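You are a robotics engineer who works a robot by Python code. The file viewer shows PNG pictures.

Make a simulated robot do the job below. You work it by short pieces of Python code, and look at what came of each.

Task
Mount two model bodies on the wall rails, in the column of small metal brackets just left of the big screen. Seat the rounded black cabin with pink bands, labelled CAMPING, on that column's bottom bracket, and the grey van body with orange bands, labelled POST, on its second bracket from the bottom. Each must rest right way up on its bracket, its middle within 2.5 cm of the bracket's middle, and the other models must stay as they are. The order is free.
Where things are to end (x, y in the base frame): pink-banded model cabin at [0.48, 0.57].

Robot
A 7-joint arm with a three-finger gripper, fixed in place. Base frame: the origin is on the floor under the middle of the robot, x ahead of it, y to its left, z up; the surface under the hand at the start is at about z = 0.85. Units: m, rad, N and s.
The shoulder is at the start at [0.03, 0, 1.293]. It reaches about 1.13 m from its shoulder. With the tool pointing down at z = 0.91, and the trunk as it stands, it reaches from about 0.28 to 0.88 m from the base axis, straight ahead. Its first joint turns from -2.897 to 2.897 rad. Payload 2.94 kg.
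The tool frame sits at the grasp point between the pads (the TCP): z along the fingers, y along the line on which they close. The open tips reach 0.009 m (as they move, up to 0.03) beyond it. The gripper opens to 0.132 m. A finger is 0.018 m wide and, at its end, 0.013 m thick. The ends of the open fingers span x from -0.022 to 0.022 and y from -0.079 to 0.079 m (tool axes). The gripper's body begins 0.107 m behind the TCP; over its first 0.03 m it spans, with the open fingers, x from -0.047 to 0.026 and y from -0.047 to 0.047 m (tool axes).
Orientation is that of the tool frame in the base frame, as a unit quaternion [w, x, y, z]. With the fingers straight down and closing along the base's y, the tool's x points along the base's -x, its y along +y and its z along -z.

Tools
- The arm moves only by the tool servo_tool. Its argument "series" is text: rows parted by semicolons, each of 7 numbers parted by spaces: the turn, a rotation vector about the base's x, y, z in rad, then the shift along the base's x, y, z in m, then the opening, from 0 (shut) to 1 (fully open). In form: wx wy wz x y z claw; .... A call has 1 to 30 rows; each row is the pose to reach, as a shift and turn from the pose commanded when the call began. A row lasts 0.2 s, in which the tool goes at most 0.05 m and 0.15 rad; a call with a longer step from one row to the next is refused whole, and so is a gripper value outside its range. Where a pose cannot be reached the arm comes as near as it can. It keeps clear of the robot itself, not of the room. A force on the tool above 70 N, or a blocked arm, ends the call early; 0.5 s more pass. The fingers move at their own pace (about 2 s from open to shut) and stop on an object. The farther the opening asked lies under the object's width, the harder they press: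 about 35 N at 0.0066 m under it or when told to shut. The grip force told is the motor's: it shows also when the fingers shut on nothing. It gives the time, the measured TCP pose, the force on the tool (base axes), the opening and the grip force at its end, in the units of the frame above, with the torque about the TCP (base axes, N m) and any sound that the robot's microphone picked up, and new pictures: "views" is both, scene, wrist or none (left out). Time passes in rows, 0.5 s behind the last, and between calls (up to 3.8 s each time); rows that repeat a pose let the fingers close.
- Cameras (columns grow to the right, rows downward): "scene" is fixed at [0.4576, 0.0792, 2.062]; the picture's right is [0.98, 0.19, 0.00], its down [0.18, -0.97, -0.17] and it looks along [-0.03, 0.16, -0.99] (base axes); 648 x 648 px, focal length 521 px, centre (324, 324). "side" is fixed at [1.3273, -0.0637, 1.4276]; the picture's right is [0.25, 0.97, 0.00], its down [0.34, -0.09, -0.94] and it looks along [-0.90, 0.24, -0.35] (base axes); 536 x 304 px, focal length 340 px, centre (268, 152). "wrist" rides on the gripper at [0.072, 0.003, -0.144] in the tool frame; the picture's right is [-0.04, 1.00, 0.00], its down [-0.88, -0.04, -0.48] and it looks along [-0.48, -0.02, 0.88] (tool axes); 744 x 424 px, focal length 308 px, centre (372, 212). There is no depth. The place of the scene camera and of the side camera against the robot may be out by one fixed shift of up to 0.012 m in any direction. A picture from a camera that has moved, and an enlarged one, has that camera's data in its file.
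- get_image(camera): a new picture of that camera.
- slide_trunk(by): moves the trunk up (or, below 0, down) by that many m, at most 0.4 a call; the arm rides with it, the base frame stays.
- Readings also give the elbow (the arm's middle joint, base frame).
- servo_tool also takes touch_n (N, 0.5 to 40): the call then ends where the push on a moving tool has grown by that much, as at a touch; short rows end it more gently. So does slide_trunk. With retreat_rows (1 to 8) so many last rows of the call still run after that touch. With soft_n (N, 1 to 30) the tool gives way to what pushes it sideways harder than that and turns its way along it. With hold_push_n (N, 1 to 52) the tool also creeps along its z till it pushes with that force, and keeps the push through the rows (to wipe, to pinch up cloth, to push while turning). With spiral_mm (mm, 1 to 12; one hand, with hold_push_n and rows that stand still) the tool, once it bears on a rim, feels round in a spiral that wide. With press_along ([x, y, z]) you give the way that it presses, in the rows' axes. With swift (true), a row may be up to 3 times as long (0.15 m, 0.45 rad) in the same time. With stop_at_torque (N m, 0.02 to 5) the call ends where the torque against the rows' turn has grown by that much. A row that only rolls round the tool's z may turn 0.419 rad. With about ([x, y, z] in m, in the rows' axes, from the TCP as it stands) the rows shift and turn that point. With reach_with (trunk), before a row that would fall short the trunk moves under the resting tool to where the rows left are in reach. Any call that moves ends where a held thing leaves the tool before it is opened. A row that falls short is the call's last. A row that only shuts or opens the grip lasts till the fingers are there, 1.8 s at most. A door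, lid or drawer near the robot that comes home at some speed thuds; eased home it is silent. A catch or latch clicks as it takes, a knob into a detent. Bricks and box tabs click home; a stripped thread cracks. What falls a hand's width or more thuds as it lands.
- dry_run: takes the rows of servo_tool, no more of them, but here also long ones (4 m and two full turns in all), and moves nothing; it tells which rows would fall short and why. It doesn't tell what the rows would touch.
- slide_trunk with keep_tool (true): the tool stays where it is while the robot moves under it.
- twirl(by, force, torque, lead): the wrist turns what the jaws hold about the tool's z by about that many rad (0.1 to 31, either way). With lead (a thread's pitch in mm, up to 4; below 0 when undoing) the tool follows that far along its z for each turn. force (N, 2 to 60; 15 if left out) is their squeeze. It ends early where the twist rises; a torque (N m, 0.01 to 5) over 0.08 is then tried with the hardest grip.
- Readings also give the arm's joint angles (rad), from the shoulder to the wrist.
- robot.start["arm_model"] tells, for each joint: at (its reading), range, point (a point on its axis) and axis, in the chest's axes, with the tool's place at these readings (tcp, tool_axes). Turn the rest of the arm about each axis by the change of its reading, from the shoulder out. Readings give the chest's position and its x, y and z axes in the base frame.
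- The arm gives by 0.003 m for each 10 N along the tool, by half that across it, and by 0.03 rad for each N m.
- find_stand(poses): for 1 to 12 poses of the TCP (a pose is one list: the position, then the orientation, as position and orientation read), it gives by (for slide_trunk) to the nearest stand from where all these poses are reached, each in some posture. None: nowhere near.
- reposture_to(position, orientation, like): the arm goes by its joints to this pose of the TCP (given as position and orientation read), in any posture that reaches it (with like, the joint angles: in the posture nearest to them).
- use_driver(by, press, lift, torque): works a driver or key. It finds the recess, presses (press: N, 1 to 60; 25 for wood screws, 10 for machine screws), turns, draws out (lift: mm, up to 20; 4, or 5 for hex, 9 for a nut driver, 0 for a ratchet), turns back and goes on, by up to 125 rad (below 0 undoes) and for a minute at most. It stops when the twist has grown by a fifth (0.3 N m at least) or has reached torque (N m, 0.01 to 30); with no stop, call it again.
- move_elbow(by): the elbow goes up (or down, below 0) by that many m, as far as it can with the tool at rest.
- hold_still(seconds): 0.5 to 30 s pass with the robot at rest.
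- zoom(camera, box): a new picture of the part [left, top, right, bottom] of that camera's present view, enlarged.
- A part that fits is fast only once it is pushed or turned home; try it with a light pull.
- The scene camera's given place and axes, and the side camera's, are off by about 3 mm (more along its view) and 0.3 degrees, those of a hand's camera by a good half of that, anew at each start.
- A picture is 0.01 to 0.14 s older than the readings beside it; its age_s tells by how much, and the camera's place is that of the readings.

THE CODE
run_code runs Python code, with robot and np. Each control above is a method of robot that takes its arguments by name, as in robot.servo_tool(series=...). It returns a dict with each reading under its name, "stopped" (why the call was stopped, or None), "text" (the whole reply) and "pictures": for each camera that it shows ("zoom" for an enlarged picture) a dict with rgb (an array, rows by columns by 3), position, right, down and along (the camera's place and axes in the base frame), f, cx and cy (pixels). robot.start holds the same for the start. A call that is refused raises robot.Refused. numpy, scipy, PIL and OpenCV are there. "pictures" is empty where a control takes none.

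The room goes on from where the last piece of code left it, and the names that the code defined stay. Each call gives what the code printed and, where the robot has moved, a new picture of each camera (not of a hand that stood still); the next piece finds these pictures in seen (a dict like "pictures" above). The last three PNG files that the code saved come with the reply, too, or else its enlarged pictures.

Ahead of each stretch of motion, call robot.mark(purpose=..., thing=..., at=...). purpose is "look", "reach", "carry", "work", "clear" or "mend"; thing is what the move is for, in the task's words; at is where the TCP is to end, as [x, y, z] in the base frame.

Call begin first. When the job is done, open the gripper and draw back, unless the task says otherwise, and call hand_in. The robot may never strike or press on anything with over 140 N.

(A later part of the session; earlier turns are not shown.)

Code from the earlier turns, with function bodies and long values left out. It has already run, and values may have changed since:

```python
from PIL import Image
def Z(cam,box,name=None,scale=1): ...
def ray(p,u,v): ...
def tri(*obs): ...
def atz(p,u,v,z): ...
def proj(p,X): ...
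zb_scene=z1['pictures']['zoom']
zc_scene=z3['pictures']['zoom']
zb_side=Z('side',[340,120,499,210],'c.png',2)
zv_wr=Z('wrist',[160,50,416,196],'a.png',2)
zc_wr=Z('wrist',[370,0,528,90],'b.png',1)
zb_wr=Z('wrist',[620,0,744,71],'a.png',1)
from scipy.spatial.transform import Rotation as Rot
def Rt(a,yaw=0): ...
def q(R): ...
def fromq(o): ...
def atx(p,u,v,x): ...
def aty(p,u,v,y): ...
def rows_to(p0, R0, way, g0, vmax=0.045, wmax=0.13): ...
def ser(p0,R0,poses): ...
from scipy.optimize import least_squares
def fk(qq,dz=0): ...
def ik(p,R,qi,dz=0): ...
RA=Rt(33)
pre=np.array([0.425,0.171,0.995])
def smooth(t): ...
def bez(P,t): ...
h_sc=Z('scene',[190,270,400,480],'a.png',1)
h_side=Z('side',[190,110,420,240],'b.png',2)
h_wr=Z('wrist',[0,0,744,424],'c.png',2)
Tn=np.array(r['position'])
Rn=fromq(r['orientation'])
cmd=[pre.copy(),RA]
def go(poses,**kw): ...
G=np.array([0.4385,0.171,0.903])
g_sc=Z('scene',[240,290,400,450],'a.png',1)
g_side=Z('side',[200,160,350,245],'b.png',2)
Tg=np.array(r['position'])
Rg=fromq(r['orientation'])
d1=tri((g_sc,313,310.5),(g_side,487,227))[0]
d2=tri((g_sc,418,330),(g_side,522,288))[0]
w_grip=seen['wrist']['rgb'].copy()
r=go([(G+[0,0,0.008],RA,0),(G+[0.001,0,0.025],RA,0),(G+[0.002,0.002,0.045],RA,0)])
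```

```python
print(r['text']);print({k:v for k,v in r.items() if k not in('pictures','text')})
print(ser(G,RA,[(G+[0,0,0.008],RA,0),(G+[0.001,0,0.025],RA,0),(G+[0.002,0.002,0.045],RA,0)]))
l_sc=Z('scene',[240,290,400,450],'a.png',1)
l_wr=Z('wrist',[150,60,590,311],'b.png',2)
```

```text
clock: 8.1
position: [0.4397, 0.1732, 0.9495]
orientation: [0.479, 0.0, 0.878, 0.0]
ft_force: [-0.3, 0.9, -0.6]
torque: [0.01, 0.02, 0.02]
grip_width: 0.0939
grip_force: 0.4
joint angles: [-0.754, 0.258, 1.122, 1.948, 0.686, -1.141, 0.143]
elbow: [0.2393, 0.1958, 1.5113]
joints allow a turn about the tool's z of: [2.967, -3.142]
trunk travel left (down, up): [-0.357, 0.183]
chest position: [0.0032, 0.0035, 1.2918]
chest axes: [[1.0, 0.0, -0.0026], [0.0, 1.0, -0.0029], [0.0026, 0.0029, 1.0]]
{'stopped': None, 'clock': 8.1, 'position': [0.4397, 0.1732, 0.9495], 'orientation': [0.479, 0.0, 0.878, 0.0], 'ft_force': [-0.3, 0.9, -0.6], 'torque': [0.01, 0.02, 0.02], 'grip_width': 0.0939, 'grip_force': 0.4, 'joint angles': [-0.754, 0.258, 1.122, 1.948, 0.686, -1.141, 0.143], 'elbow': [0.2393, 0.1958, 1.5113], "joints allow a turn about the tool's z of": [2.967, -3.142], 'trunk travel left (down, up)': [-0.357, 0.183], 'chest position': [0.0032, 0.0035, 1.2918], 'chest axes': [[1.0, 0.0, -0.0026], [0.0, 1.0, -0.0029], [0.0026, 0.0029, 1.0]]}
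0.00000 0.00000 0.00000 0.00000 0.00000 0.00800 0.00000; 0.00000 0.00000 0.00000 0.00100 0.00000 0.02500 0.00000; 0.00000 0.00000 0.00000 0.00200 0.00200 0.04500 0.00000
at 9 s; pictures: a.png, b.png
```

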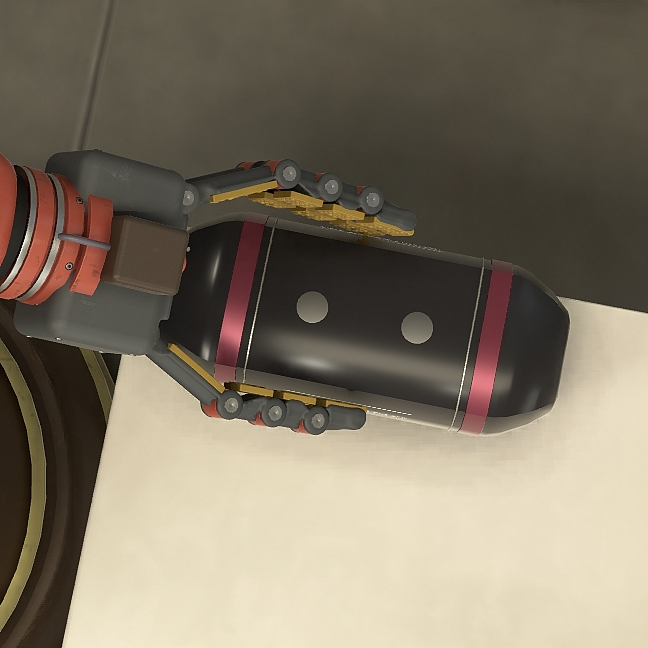

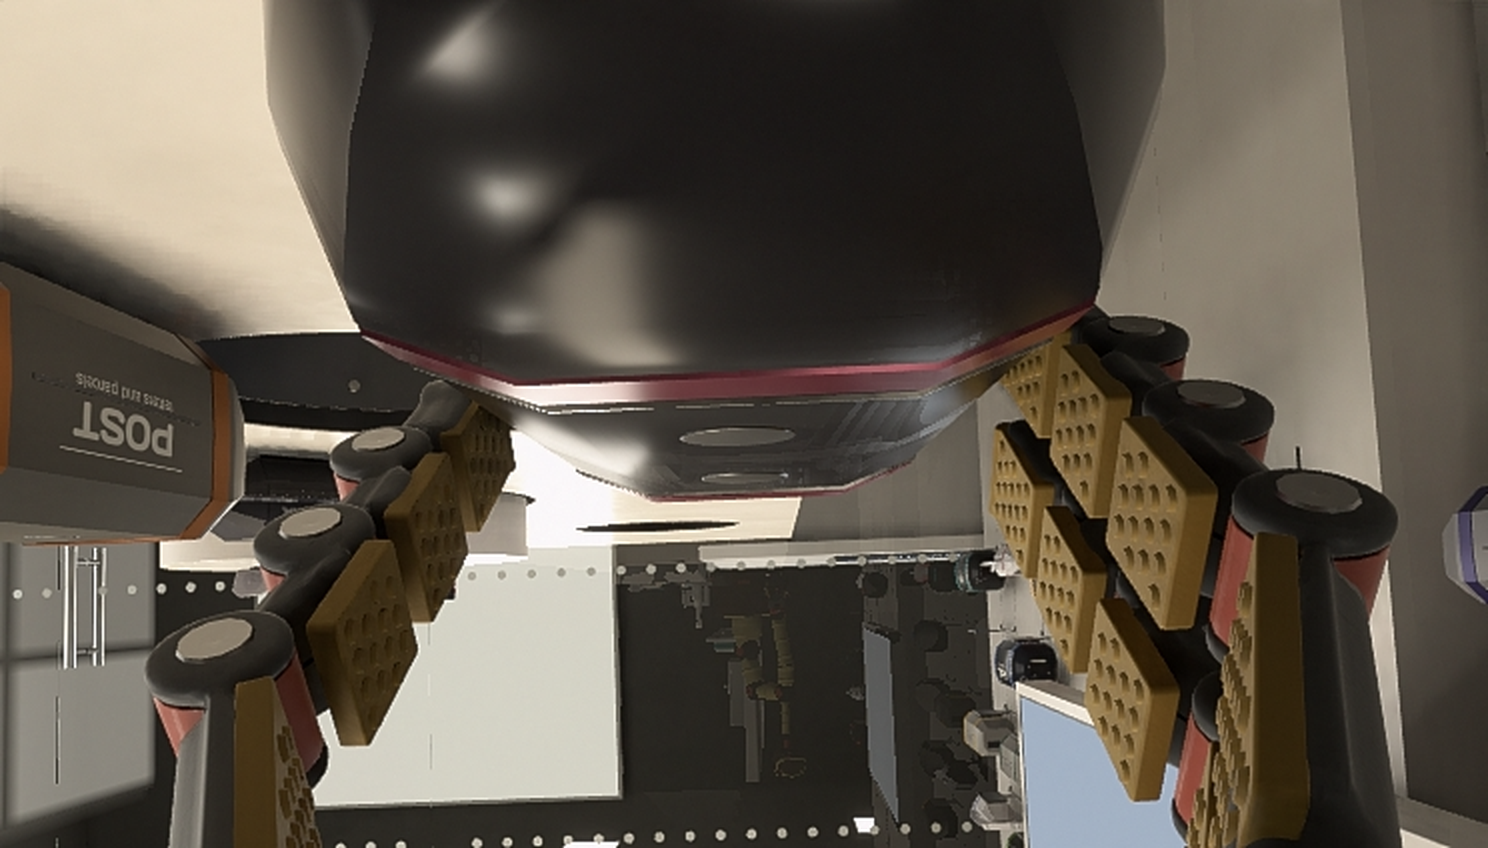

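```python
print(atz(l_sc,312.5,307.5,0.945),atz(l_sc,417,328,0.945),atz(g_sc,313,310.5,0.945),atz(g_sc,418,330,0.945))
G=np.array([0.4385,0.172,0.9015])
robot.mark(purpose='mend',thing='black cabin with pink bands, labelled CAMPING',at=G.tolist())
r=go([(cmd[0].copy(),RA,0.82),([0.439,0.172,0.928],RA,0.82),([0.4385,0.172,0.910],RA,0.82),(G,RA,0.82)])
if not r['stopped'] and np.linalg.norm(r['ft_force'])<4:
    r=go([(G,RA,0.0)])
g_sc=Z('scene',[240,290,400,450],'a.png',1)
g_side=Z('side',[200,160,350,245],'b.png',2)
```

```text
[0.4248 0.1728 0.945 ] [0.4811 0.1725 0.945 ] [0.4254 0.1713 0.945 ] [0.4818 0.1716 0.945 ]
stopped: None
clock: 10.3
position: [0.4375, 0.1713, 0.9017]
orientation: [0.48, 0.001, 0.877, 0.0]
ft_force: [-0.5, 0.5, 0.3]
torque: [-0.02, 0.02, -0.01]
grip_width: 0.1081
grip_force: 0.0
joint angles: [-0.757, 0.38, 1.185, 1.826, 0.67, -1.194, 0.188]
elbow: [0.2529, 0.2118, 1.4618]
stopped: None
clock: 11.8
position: [0.4376, 0.1712, 0.9018]
orientation: [0.478, -0.001, 0.878, -0.001]
ft_force: [0.0, 0.8, 0.0]
mean force: [-0.06, 0.08, 0.07]
torque: [0.02, -0.04, 0.01]
grip_width: 0.0923
grip_force: 33.3
joint angles: [-0.756, 0.379, 1.183, 1.827, 0.67, -1.187, 0.182]
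elbow: [0.2547, 0.2095, 1.4622]
at 12 s; pictures: scene, wrist, side, a.png, b.png
```

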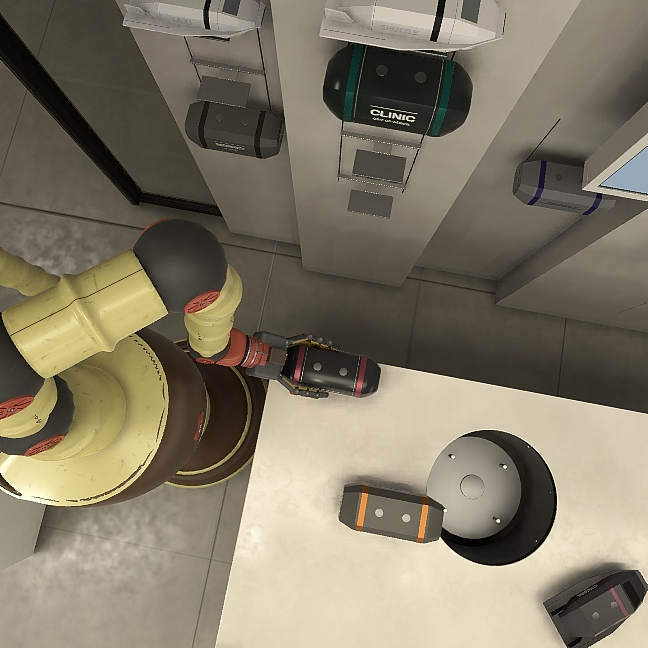

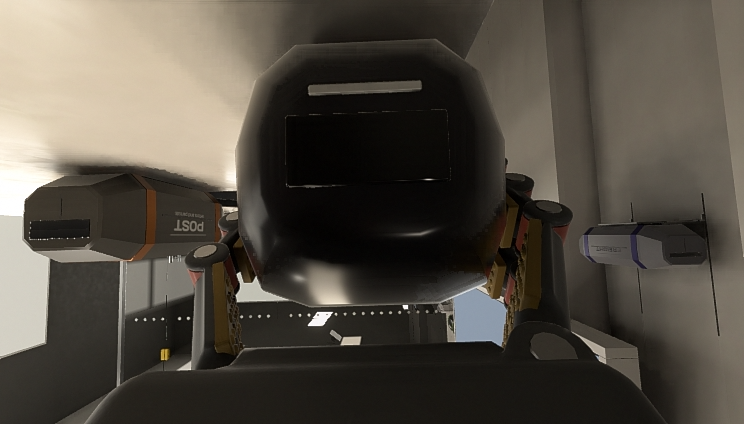

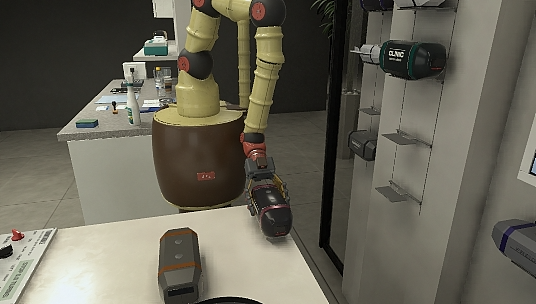

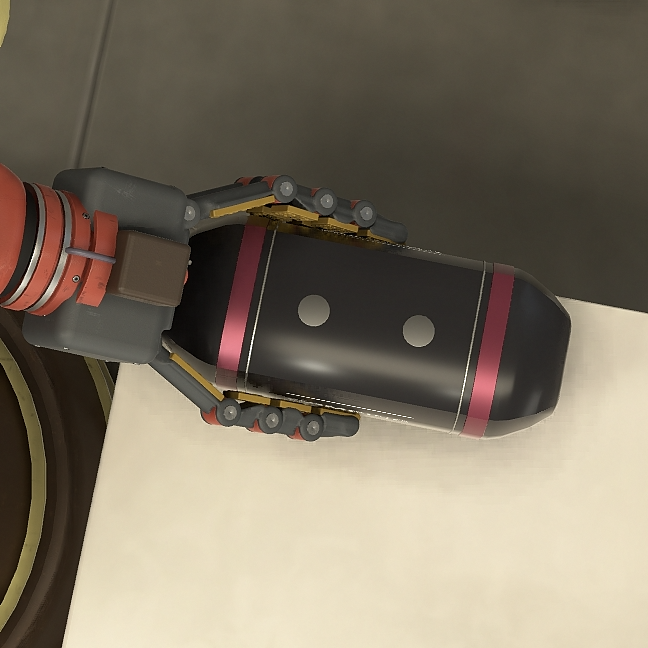

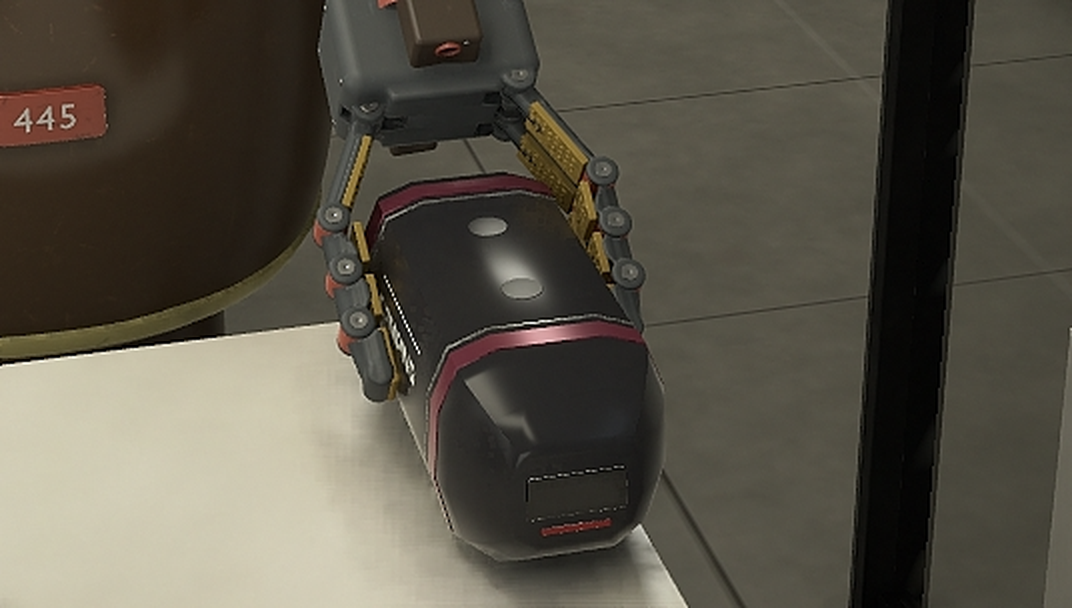

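```python
Tg=np.array(r['position']);Rg=fromq(r['orientation'])
d1=tri((g_sc,314,310.5),(g_side,487.5,227))[0];d2=tri((g_sc,418.5,331),(g_side,521.5,288))[0]
print(d1,d2)
w_grip=seen['wrist']['rgb'].copy()
robot.mark(purpose='carry',thing='black cabin with pink bands, labelled CAMPING',at=[0.458,0.558,0.961])
r=go([(G+[0,0,0.006],RA,0),(G+[0.001,0,0.02],RA,0),(G+[0.002,0.0,0.035],RA,0)])
Image.fromarray(np.vstack([w_grip,robot.get_image(camera='wrist')['pictures']['wrist']['rgb']])).save('a.png')
l_side=Z('side',[200,160,350,245],'b.png',2)
```

```text
[0.4262 0.1729 0.9448] [0.4825 0.1724 0.9453]
stopped: None
clock: 12.9
position: [0.4397, 0.1723, 0.9385]
orientation: [0.478, -0.001, 0.878, -0.001]
ft_force: [0.8, 0.4, -1.9]
torque: [-0.02, 0.1, -0.01]
grip_width: 0.0923
grip_force: 33.8
joint angles: [-0.75, 0.284, 1.141, 1.918, 0.679, -1.155, 0.152]
elbow: [0.2396, 0.2007, 1.4992]
at 13 s; pictures: scene, wrist, side, a.png, b.png
```

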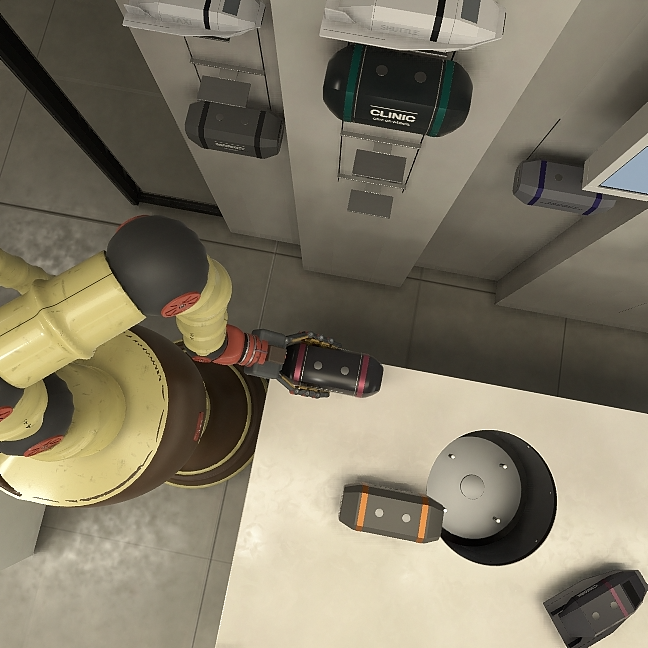

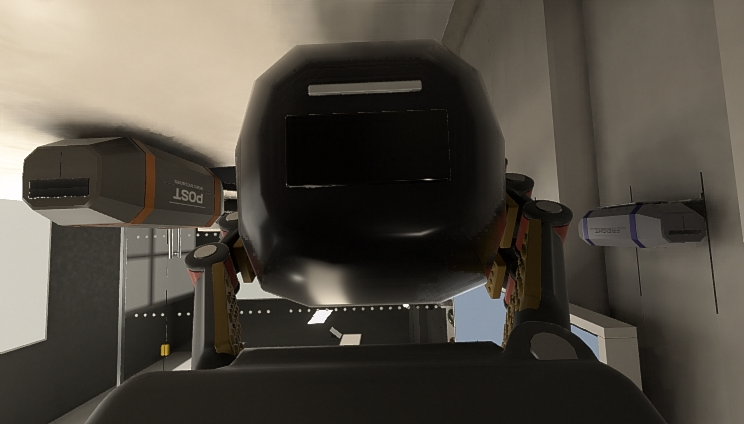

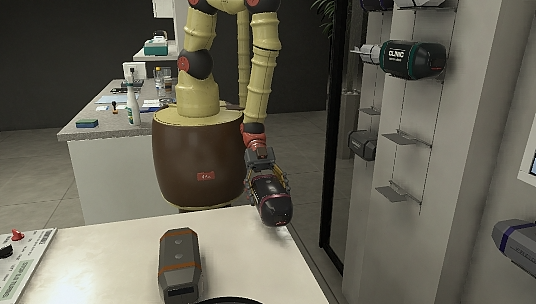

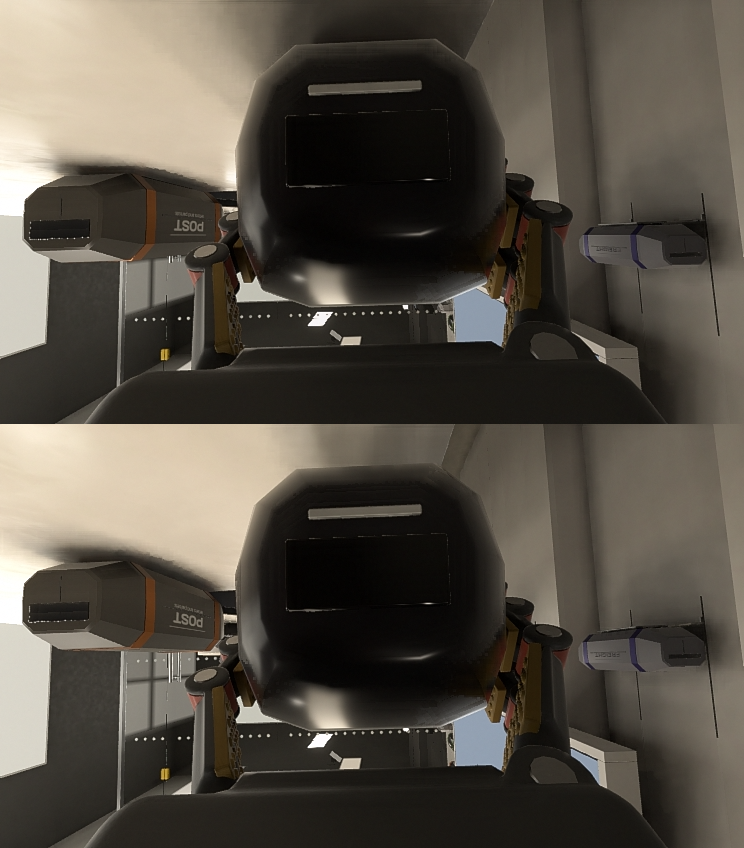

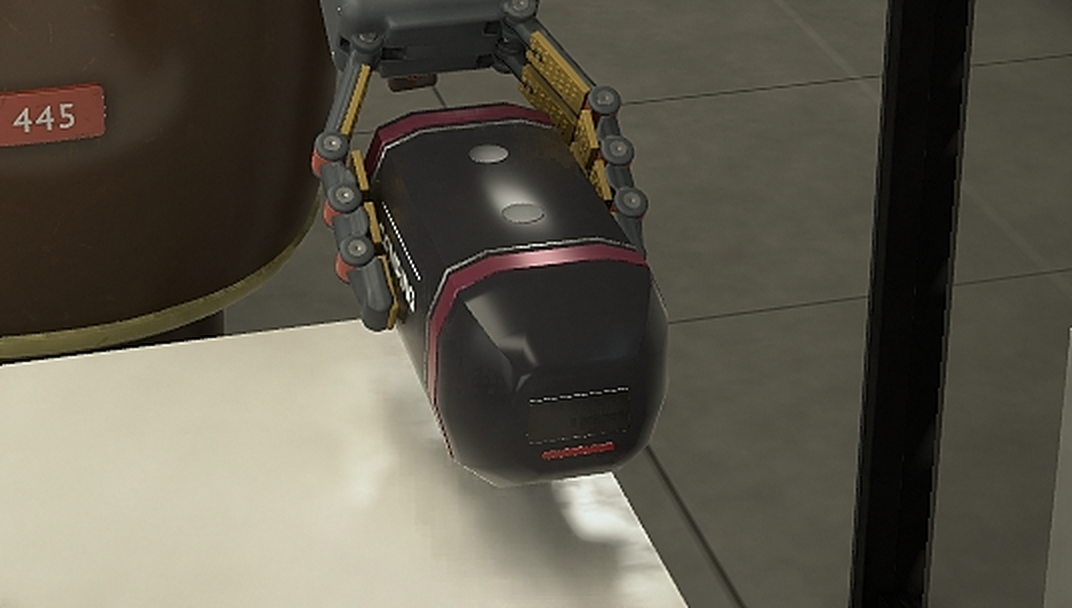

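```python
def curve(P,R1,N,g0,g1=None,ease=0.8,rspan=(0,1),gspan=(0,1)):
    Ra=cmd[1];rv=(R1*Ra.inv()).as_rotvec();g1=g0 if g1 is None else g1
    ts=np.linspace(0,1,400);pts=np.array([bez(P,t) for t in ts]);S=np.r_[0,np.cumsum(np.linalg.norm(np.diff(pts,axis=0),axis=1))]
    out=[]
    for i in range(1,N+1):
        t=i/N;s=(1-ease)*t+ease*smooth(t)
        p=bez(P,np.interp(s*S[-1],S,ts))
        out.append((p,Rot.from_rotvec(rv*np.clip((s-rspan[0])/(rspan[1]-rspan[0]),0,1))*Ra,g0+(g1-g0)*np.clip((s-gspan[0])/(gspan[1]-gspan[0]),0,1)))
    return out
RB=Rt(33,3)
ps=curve([cmd[0],[0.445,0.23,0.985],[0.458,0.38,0.985],[0.458,0.535,0.979]],RB,13,0)
print(robot.dry_run(series=ser(cmd[0],cmd[1],ps))['text'])
r=go(ps)
p_sc=Z('scene',[280,130,440,290],'a.png',1)
p_side=Z('side',[320,130,470,215],'b.png',2)
p_wr=Z('wrist',[0,0,744,424],'c.png',2)
```

```text
every row is in reach
stopped: None
clock: 15.9
position: [0.4573, 0.5347, 0.9793]
orientation: [0.478, -0.024, 0.878, 0.015]
ft_force: [-0.6, 0.0, -2.5]
torque: [0.0, 0.04, 0.0]
grip_width: 0.0923
grip_force: 33.6
joint angles: [-1.203, 0.632, 0.653, 1.471, 1.414, -0.885, -0.449]
elbow: [0.1604, 0.3324, 1.4957]
at 16 s; pictures: scene, wrist, side, a.png, b.png, c.png
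```

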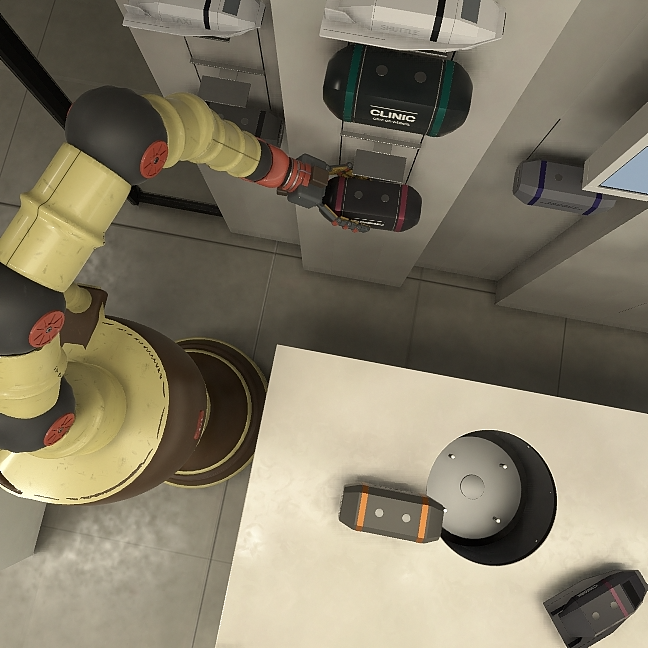

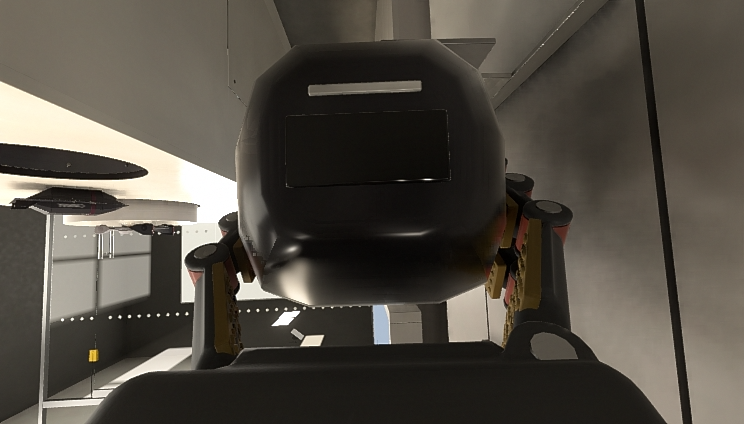

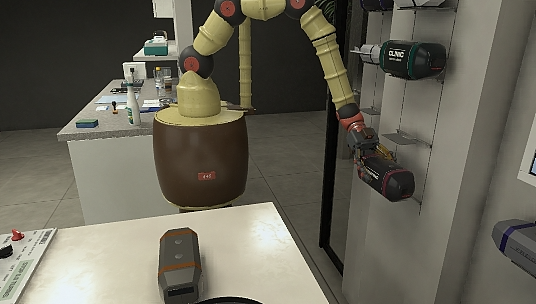

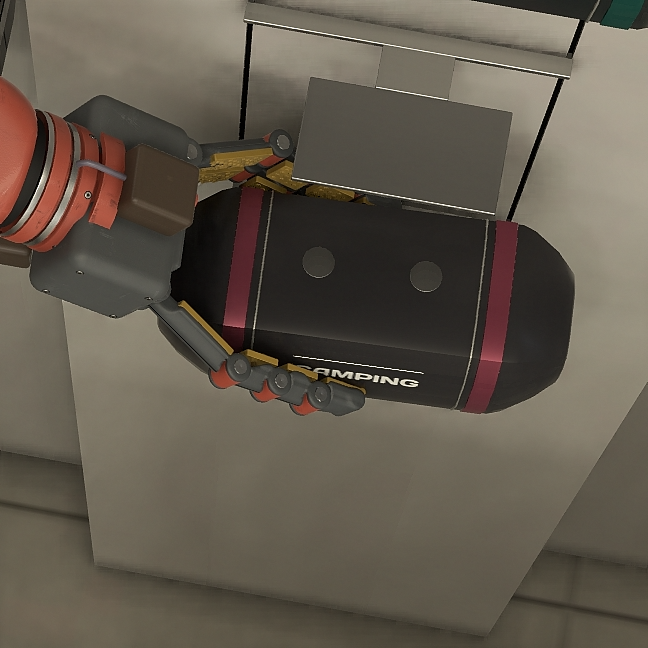

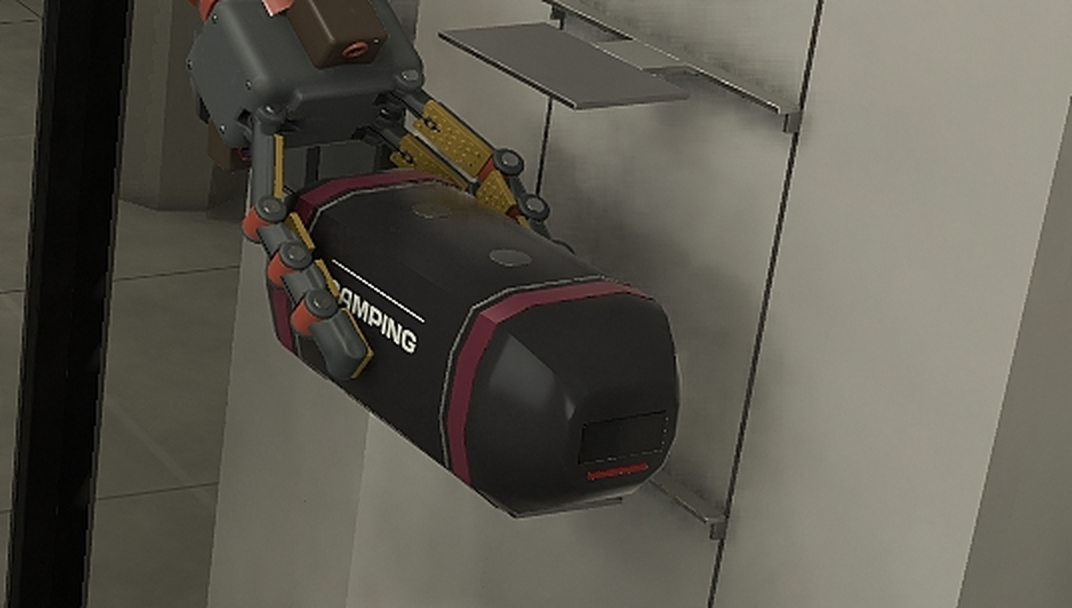

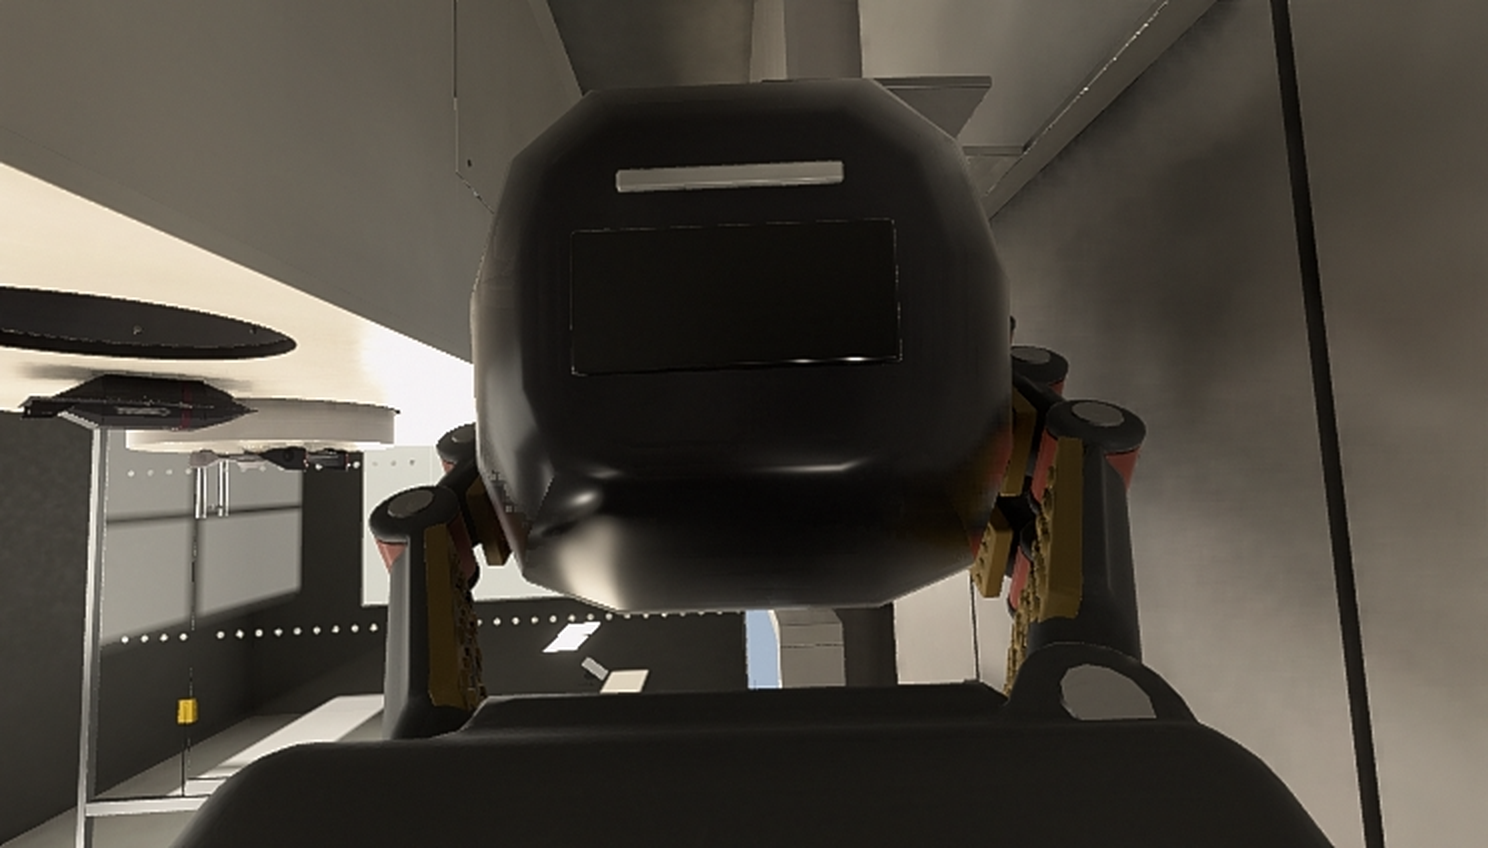

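```python
print('plate back-left',tri((zb_scene,223,428),(p_wr,990,86)),tri((zb_side,331,446),(p_wr,990,86)),atx(p_wr,990,86,0.425),atx(p_wr,762,80,0.425))
print('arm/bar corner',tri((zb_scene,305,391),(p_wr,1023,155)))
print('rail',atx(p_wr,1280,0,0.389),atx(p_wr,1328,424,0.389),atx(p_wr,1374,847,0.389),aty(zb_scene,158,300,0.6315),atx(p_wr,975,630,0.548))
print('bar back edge',atz(p_wr,1219,0,0.909),atz(p_wr,992,217,0.909))
print('dots',tri((p_sc,318.5,262),(p_side,433,210)),tri((p_sc,426,276.5),(p_side,510,257.5)))
print('k1',tri((p_sc,282,141),(p_side,509,160)),tri((p_sc,238,368),(p_side,271,208)))
```

```text
plate back-left (array([0.4244, 0.5928, 0.9157]), [0.0021, 0.0021]) (array([0.4306, 0.5946, 0.912 ]), [0.0012, 0.0012]) [0.425  0.5911 0.9147] [0.425  0.5407 0.9124]
arm/bar corner (array([0.4564, 0.6164, 0.9148]), [0.0023, 0.0023])
rail [0.389  0.6228 0.9242] [0.389  0.6226 0.9937] [0.389  0.6221 1.0559] [0.3877 0.6315 0.9488] [0.548  0.6279 1.0642]
bar back edge [0.4078 0.6296 0.909 ] [0.5103 0.6296 0.909 ]
dots (array([0.4449, 0.5393, 1.0212]), [0.0007, 0.0007]) (array([0.5012, 0.5415, 1.0212]), [0.0004, 0.0004])
k1 (array([0.414 , 0.5979, 1.0282]), [0.0, 0.0]) (array([0.4141, 0.4763, 1.0165]), [0.001, 0.001])
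at 16 s; pictures: none, as the robot has not moved
```

```python
print(p_wr['position'],p_wr['along'],p_wr['f'],p_wr['cx'],p_wr['cy'])
def linedist(p,A,B,uv):
    a=proj(p,A);b=proj(p,B);d=(b-a)/np.linalg.norm(b-a);w=np.array(uv)-a
    return (d[0]*w[1]-d[1]*w[0])/p['f']
def res(d):
    o=[]
    for p,X,uv in [(p_wr,[0.4243,0.599,0.909],(990,86)),(p_wr,[0.4243,0.545,0.906],(762,80)),(p_wr,[0.4568,0.6227,0.909],(1023,155)),(zb_wr,[0.5243,0.545,0.909],(371,231)),(zb_wr,[0.5243,0.599,0.909],(581,220))]:
        o+=list((proj(p,np.array(X)+d)-uv)/p['f'])
    o.append(linedist(p_wr,d+[0.388,0.6315,0.92],d+[0.388,0.6315,1.05],(1328,424)))
    o.append(linedist(p_wr,d+[0.548,0.6315,0.92],d+[0.548,0.6315,1.05],(975,630)))
    for uv in [(1219,0),(992,217)]: o.append(linedist(p_wr,d+[0.41,0.6323,0.909],d+[0.52,0.6323,0.909],uv))
    return np.array(o)
s_=least_squares(res,np.zeros(3));print(s_.x,s_.fun)
Z('wrist',[400,0,680,160],'a.png',2);
```

```text
[0.2972 0.529  0.9977] [ 0.9962  0.0372 -0.0796] 617.0 744.0 424.0
[ 0.0051 -0.0048  0.0026] [ 0.0062 -0.002  -0.0073 -0.0063  0.0049  0.0011  0.0024  0.0083  0.0048
  0.0087 -0.0012 -0.013   0.0041  0.0021]
at 16 s; pictures: a.png
```

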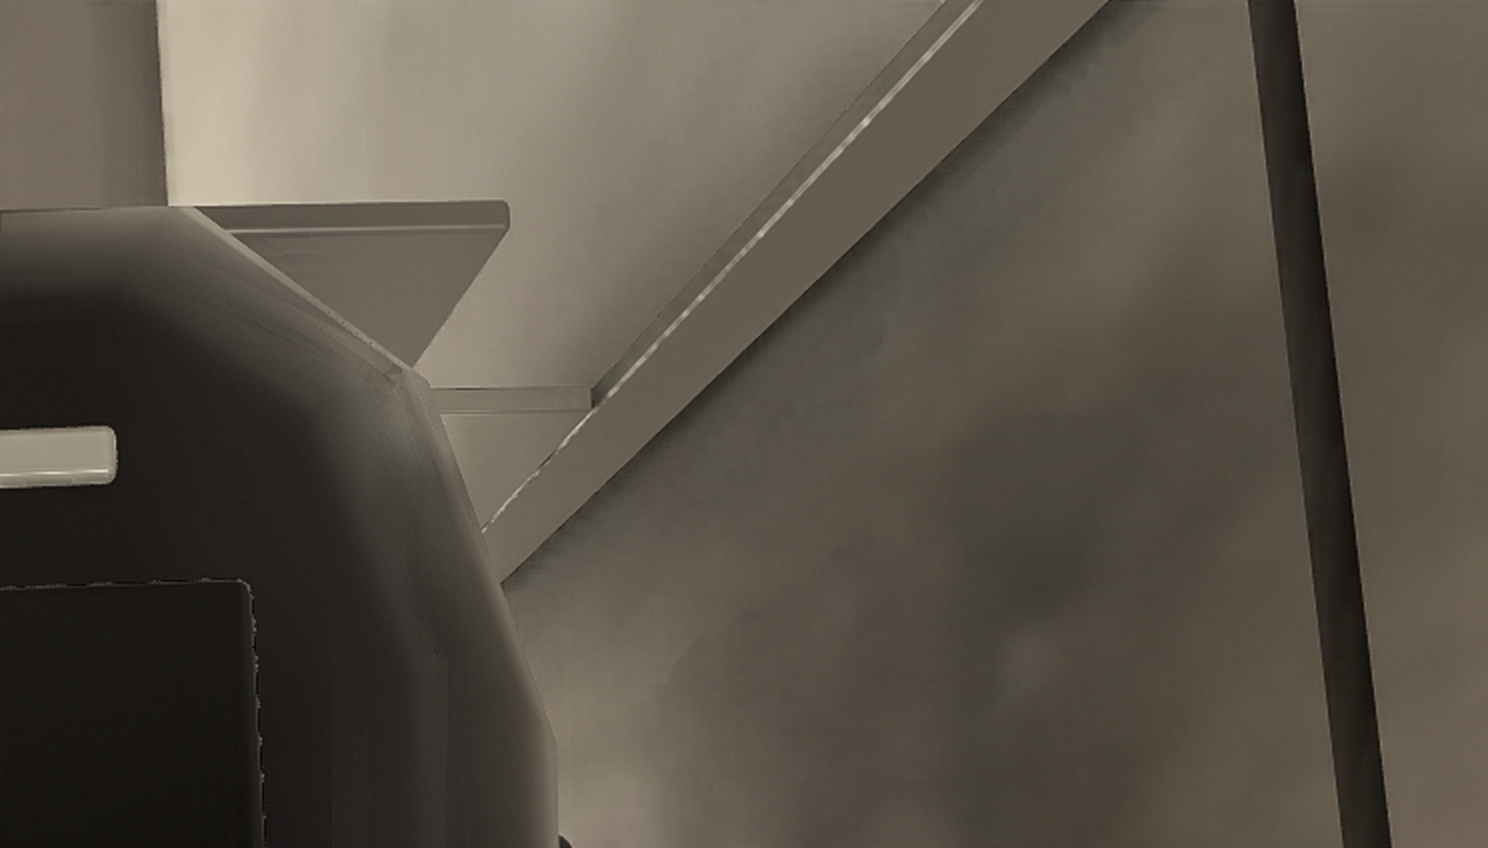

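```python
robot.mark(purpose='carry',thing='black cabin with pink bands, labelled CAMPING',at=[0.4605,0.555,0.962])
r=go([([0.459,0.545,0.977],RB,0),([0.460,0.553,0.973],RB,0),([0.4605,0.555,0.968],RB,0)]+[([0.4605,0.555,z],RB,0) for z in np.arange(0.966,0.9555,-0.002)],touch_n=3)
p_sc=Z('scene',[280,130,440,290],'a.png',1)
p_side=Z('side',[320,130,470,215],'b.png',2)
p_wr=Z('wrist',[0,0,744,424],'c.png',2)
```

```text
stopped: stopped in row 7: the force on the tool changed by as much as was asked; the commanded pose now lies on the row's line, as far along as the tool got
clock: 18.2
position: [0.4591, 0.5562, 0.9654]
orientation: [0.479, -0.024, 0.877, 0.014]
ft_force: [-0.8, -0.7, 0.8]
torque: [-0.03, 0.04, -0.04]
grip_width: 0.0923
grip_force: 34.3
joint angles: [-1.213, 0.698, 0.627, 1.408, 1.44, -0.888, -0.476]
elbow: [0.1596, 0.3479, 1.4783]
stopped in row 7: the force on the tool changed by as much as was asked; the commanded pose now lies on the row's line, as far along as the tool got
at 18 s; pictures: scene, wrist, side, a.png, b.png, c.png
```

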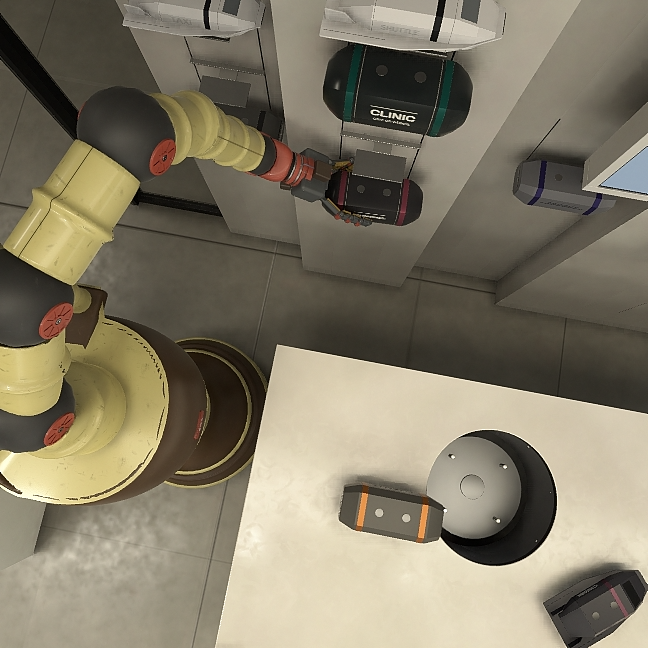

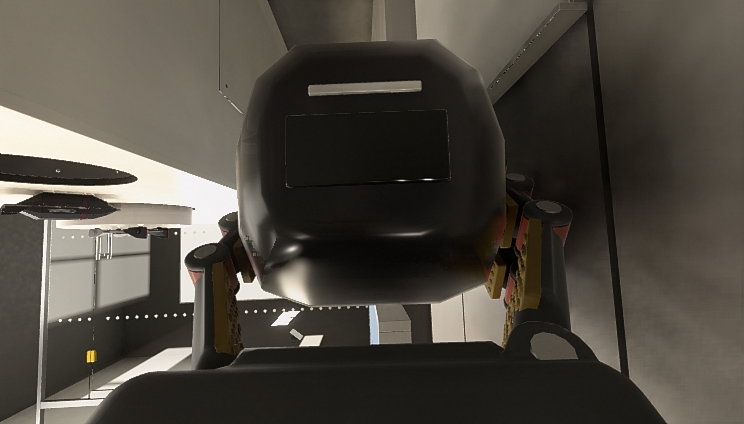

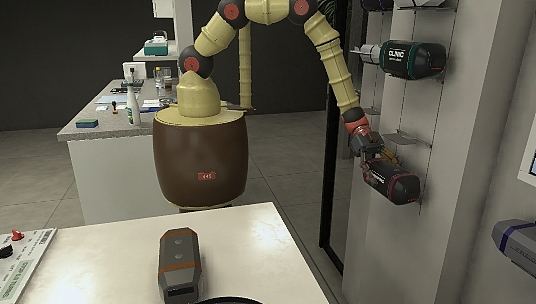

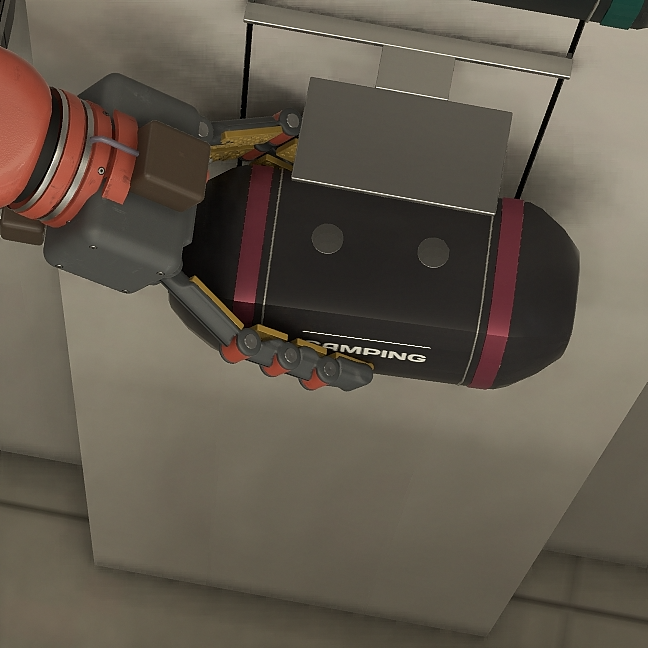

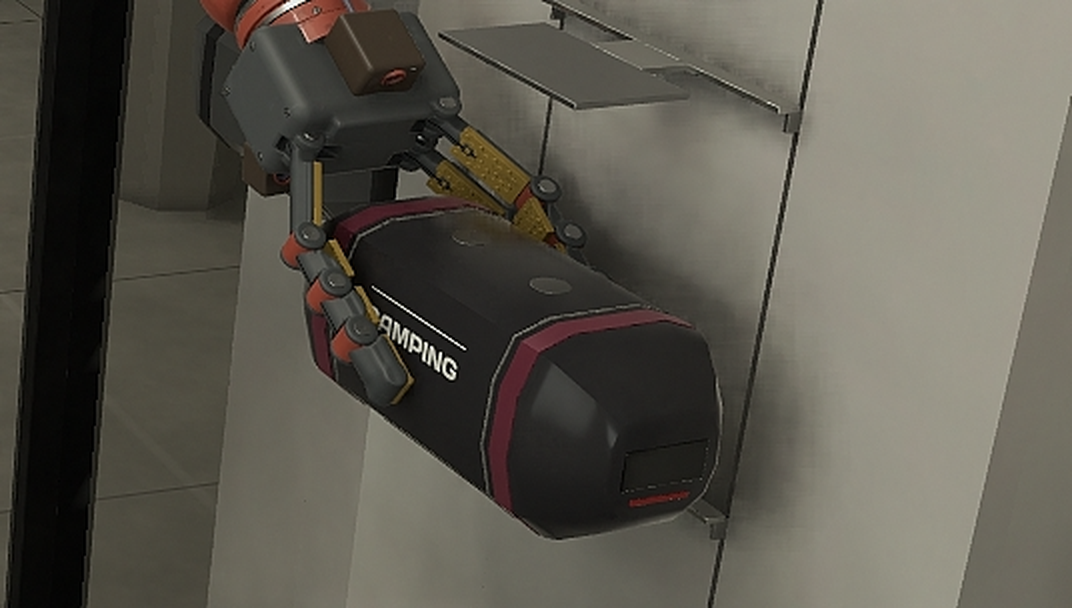

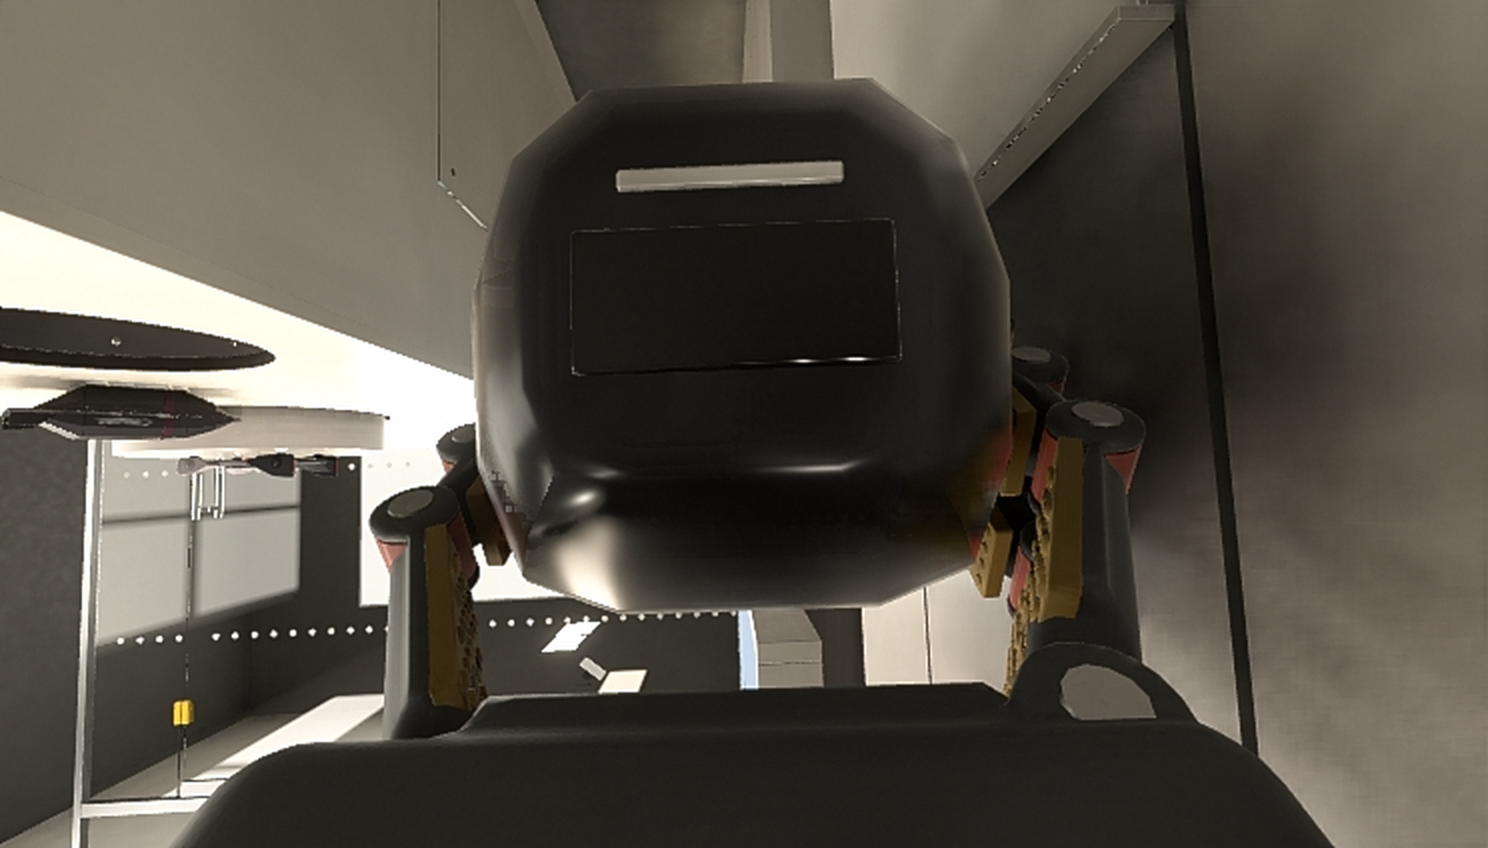

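```python
a_=tri((p_sc,327.5,238.5),(p_side,470,237))[0];b_=tri((p_sc,433.5,252.5),(p_side,549.5,285))[0]
print('dots',a_,b_,'mid',(a_+b_)/2,'k1',tri((p_sc,291,121),(p_side,546,187)))
assert np.linalg.norm(((a_+b_)/2)[:2]-[0.4745,0.572])<0.016
robot.mark(purpose='clear',thing='black cabin with pink bands, labelled CAMPING',at=[0.32,0.545,0.975])
r=go([(cmd[0].copy(),cmd[1],0.752)])
p_sc=Z('scene',[280,130,440,290],'a.png',1)
p_side=Z('side',[320,130,470,215],'b.png',2)
```

```text
dots [0.4469 0.559  1.0069] [0.5033 0.5615 1.0072] mid [0.4751 0.5603 1.0071] k1 (array([0.4162, 0.6177, 1.0136]), [0.0004, 0.0004])
stopped: None
clock: 19.0
position: [0.4594, 0.5561, 0.9653]
orientation: [0.477, -0.024, 0.878, 0.014]
ft_force: [0.1, 0.2, -0.5]
mean force: [-0.27, 0.26, -0.35]
torque: [0.01, 0.02, 0.02]
grip_width: 0.0989
grip_force: 0.0
joint angles: [-1.211, 0.7, 0.625, 1.408, 1.442, -0.887, -0.48]
elbow: [0.1596, 0.3479, 1.4783]
at 19 s; pictures: scene, wrist, side, a.png, b.png
```

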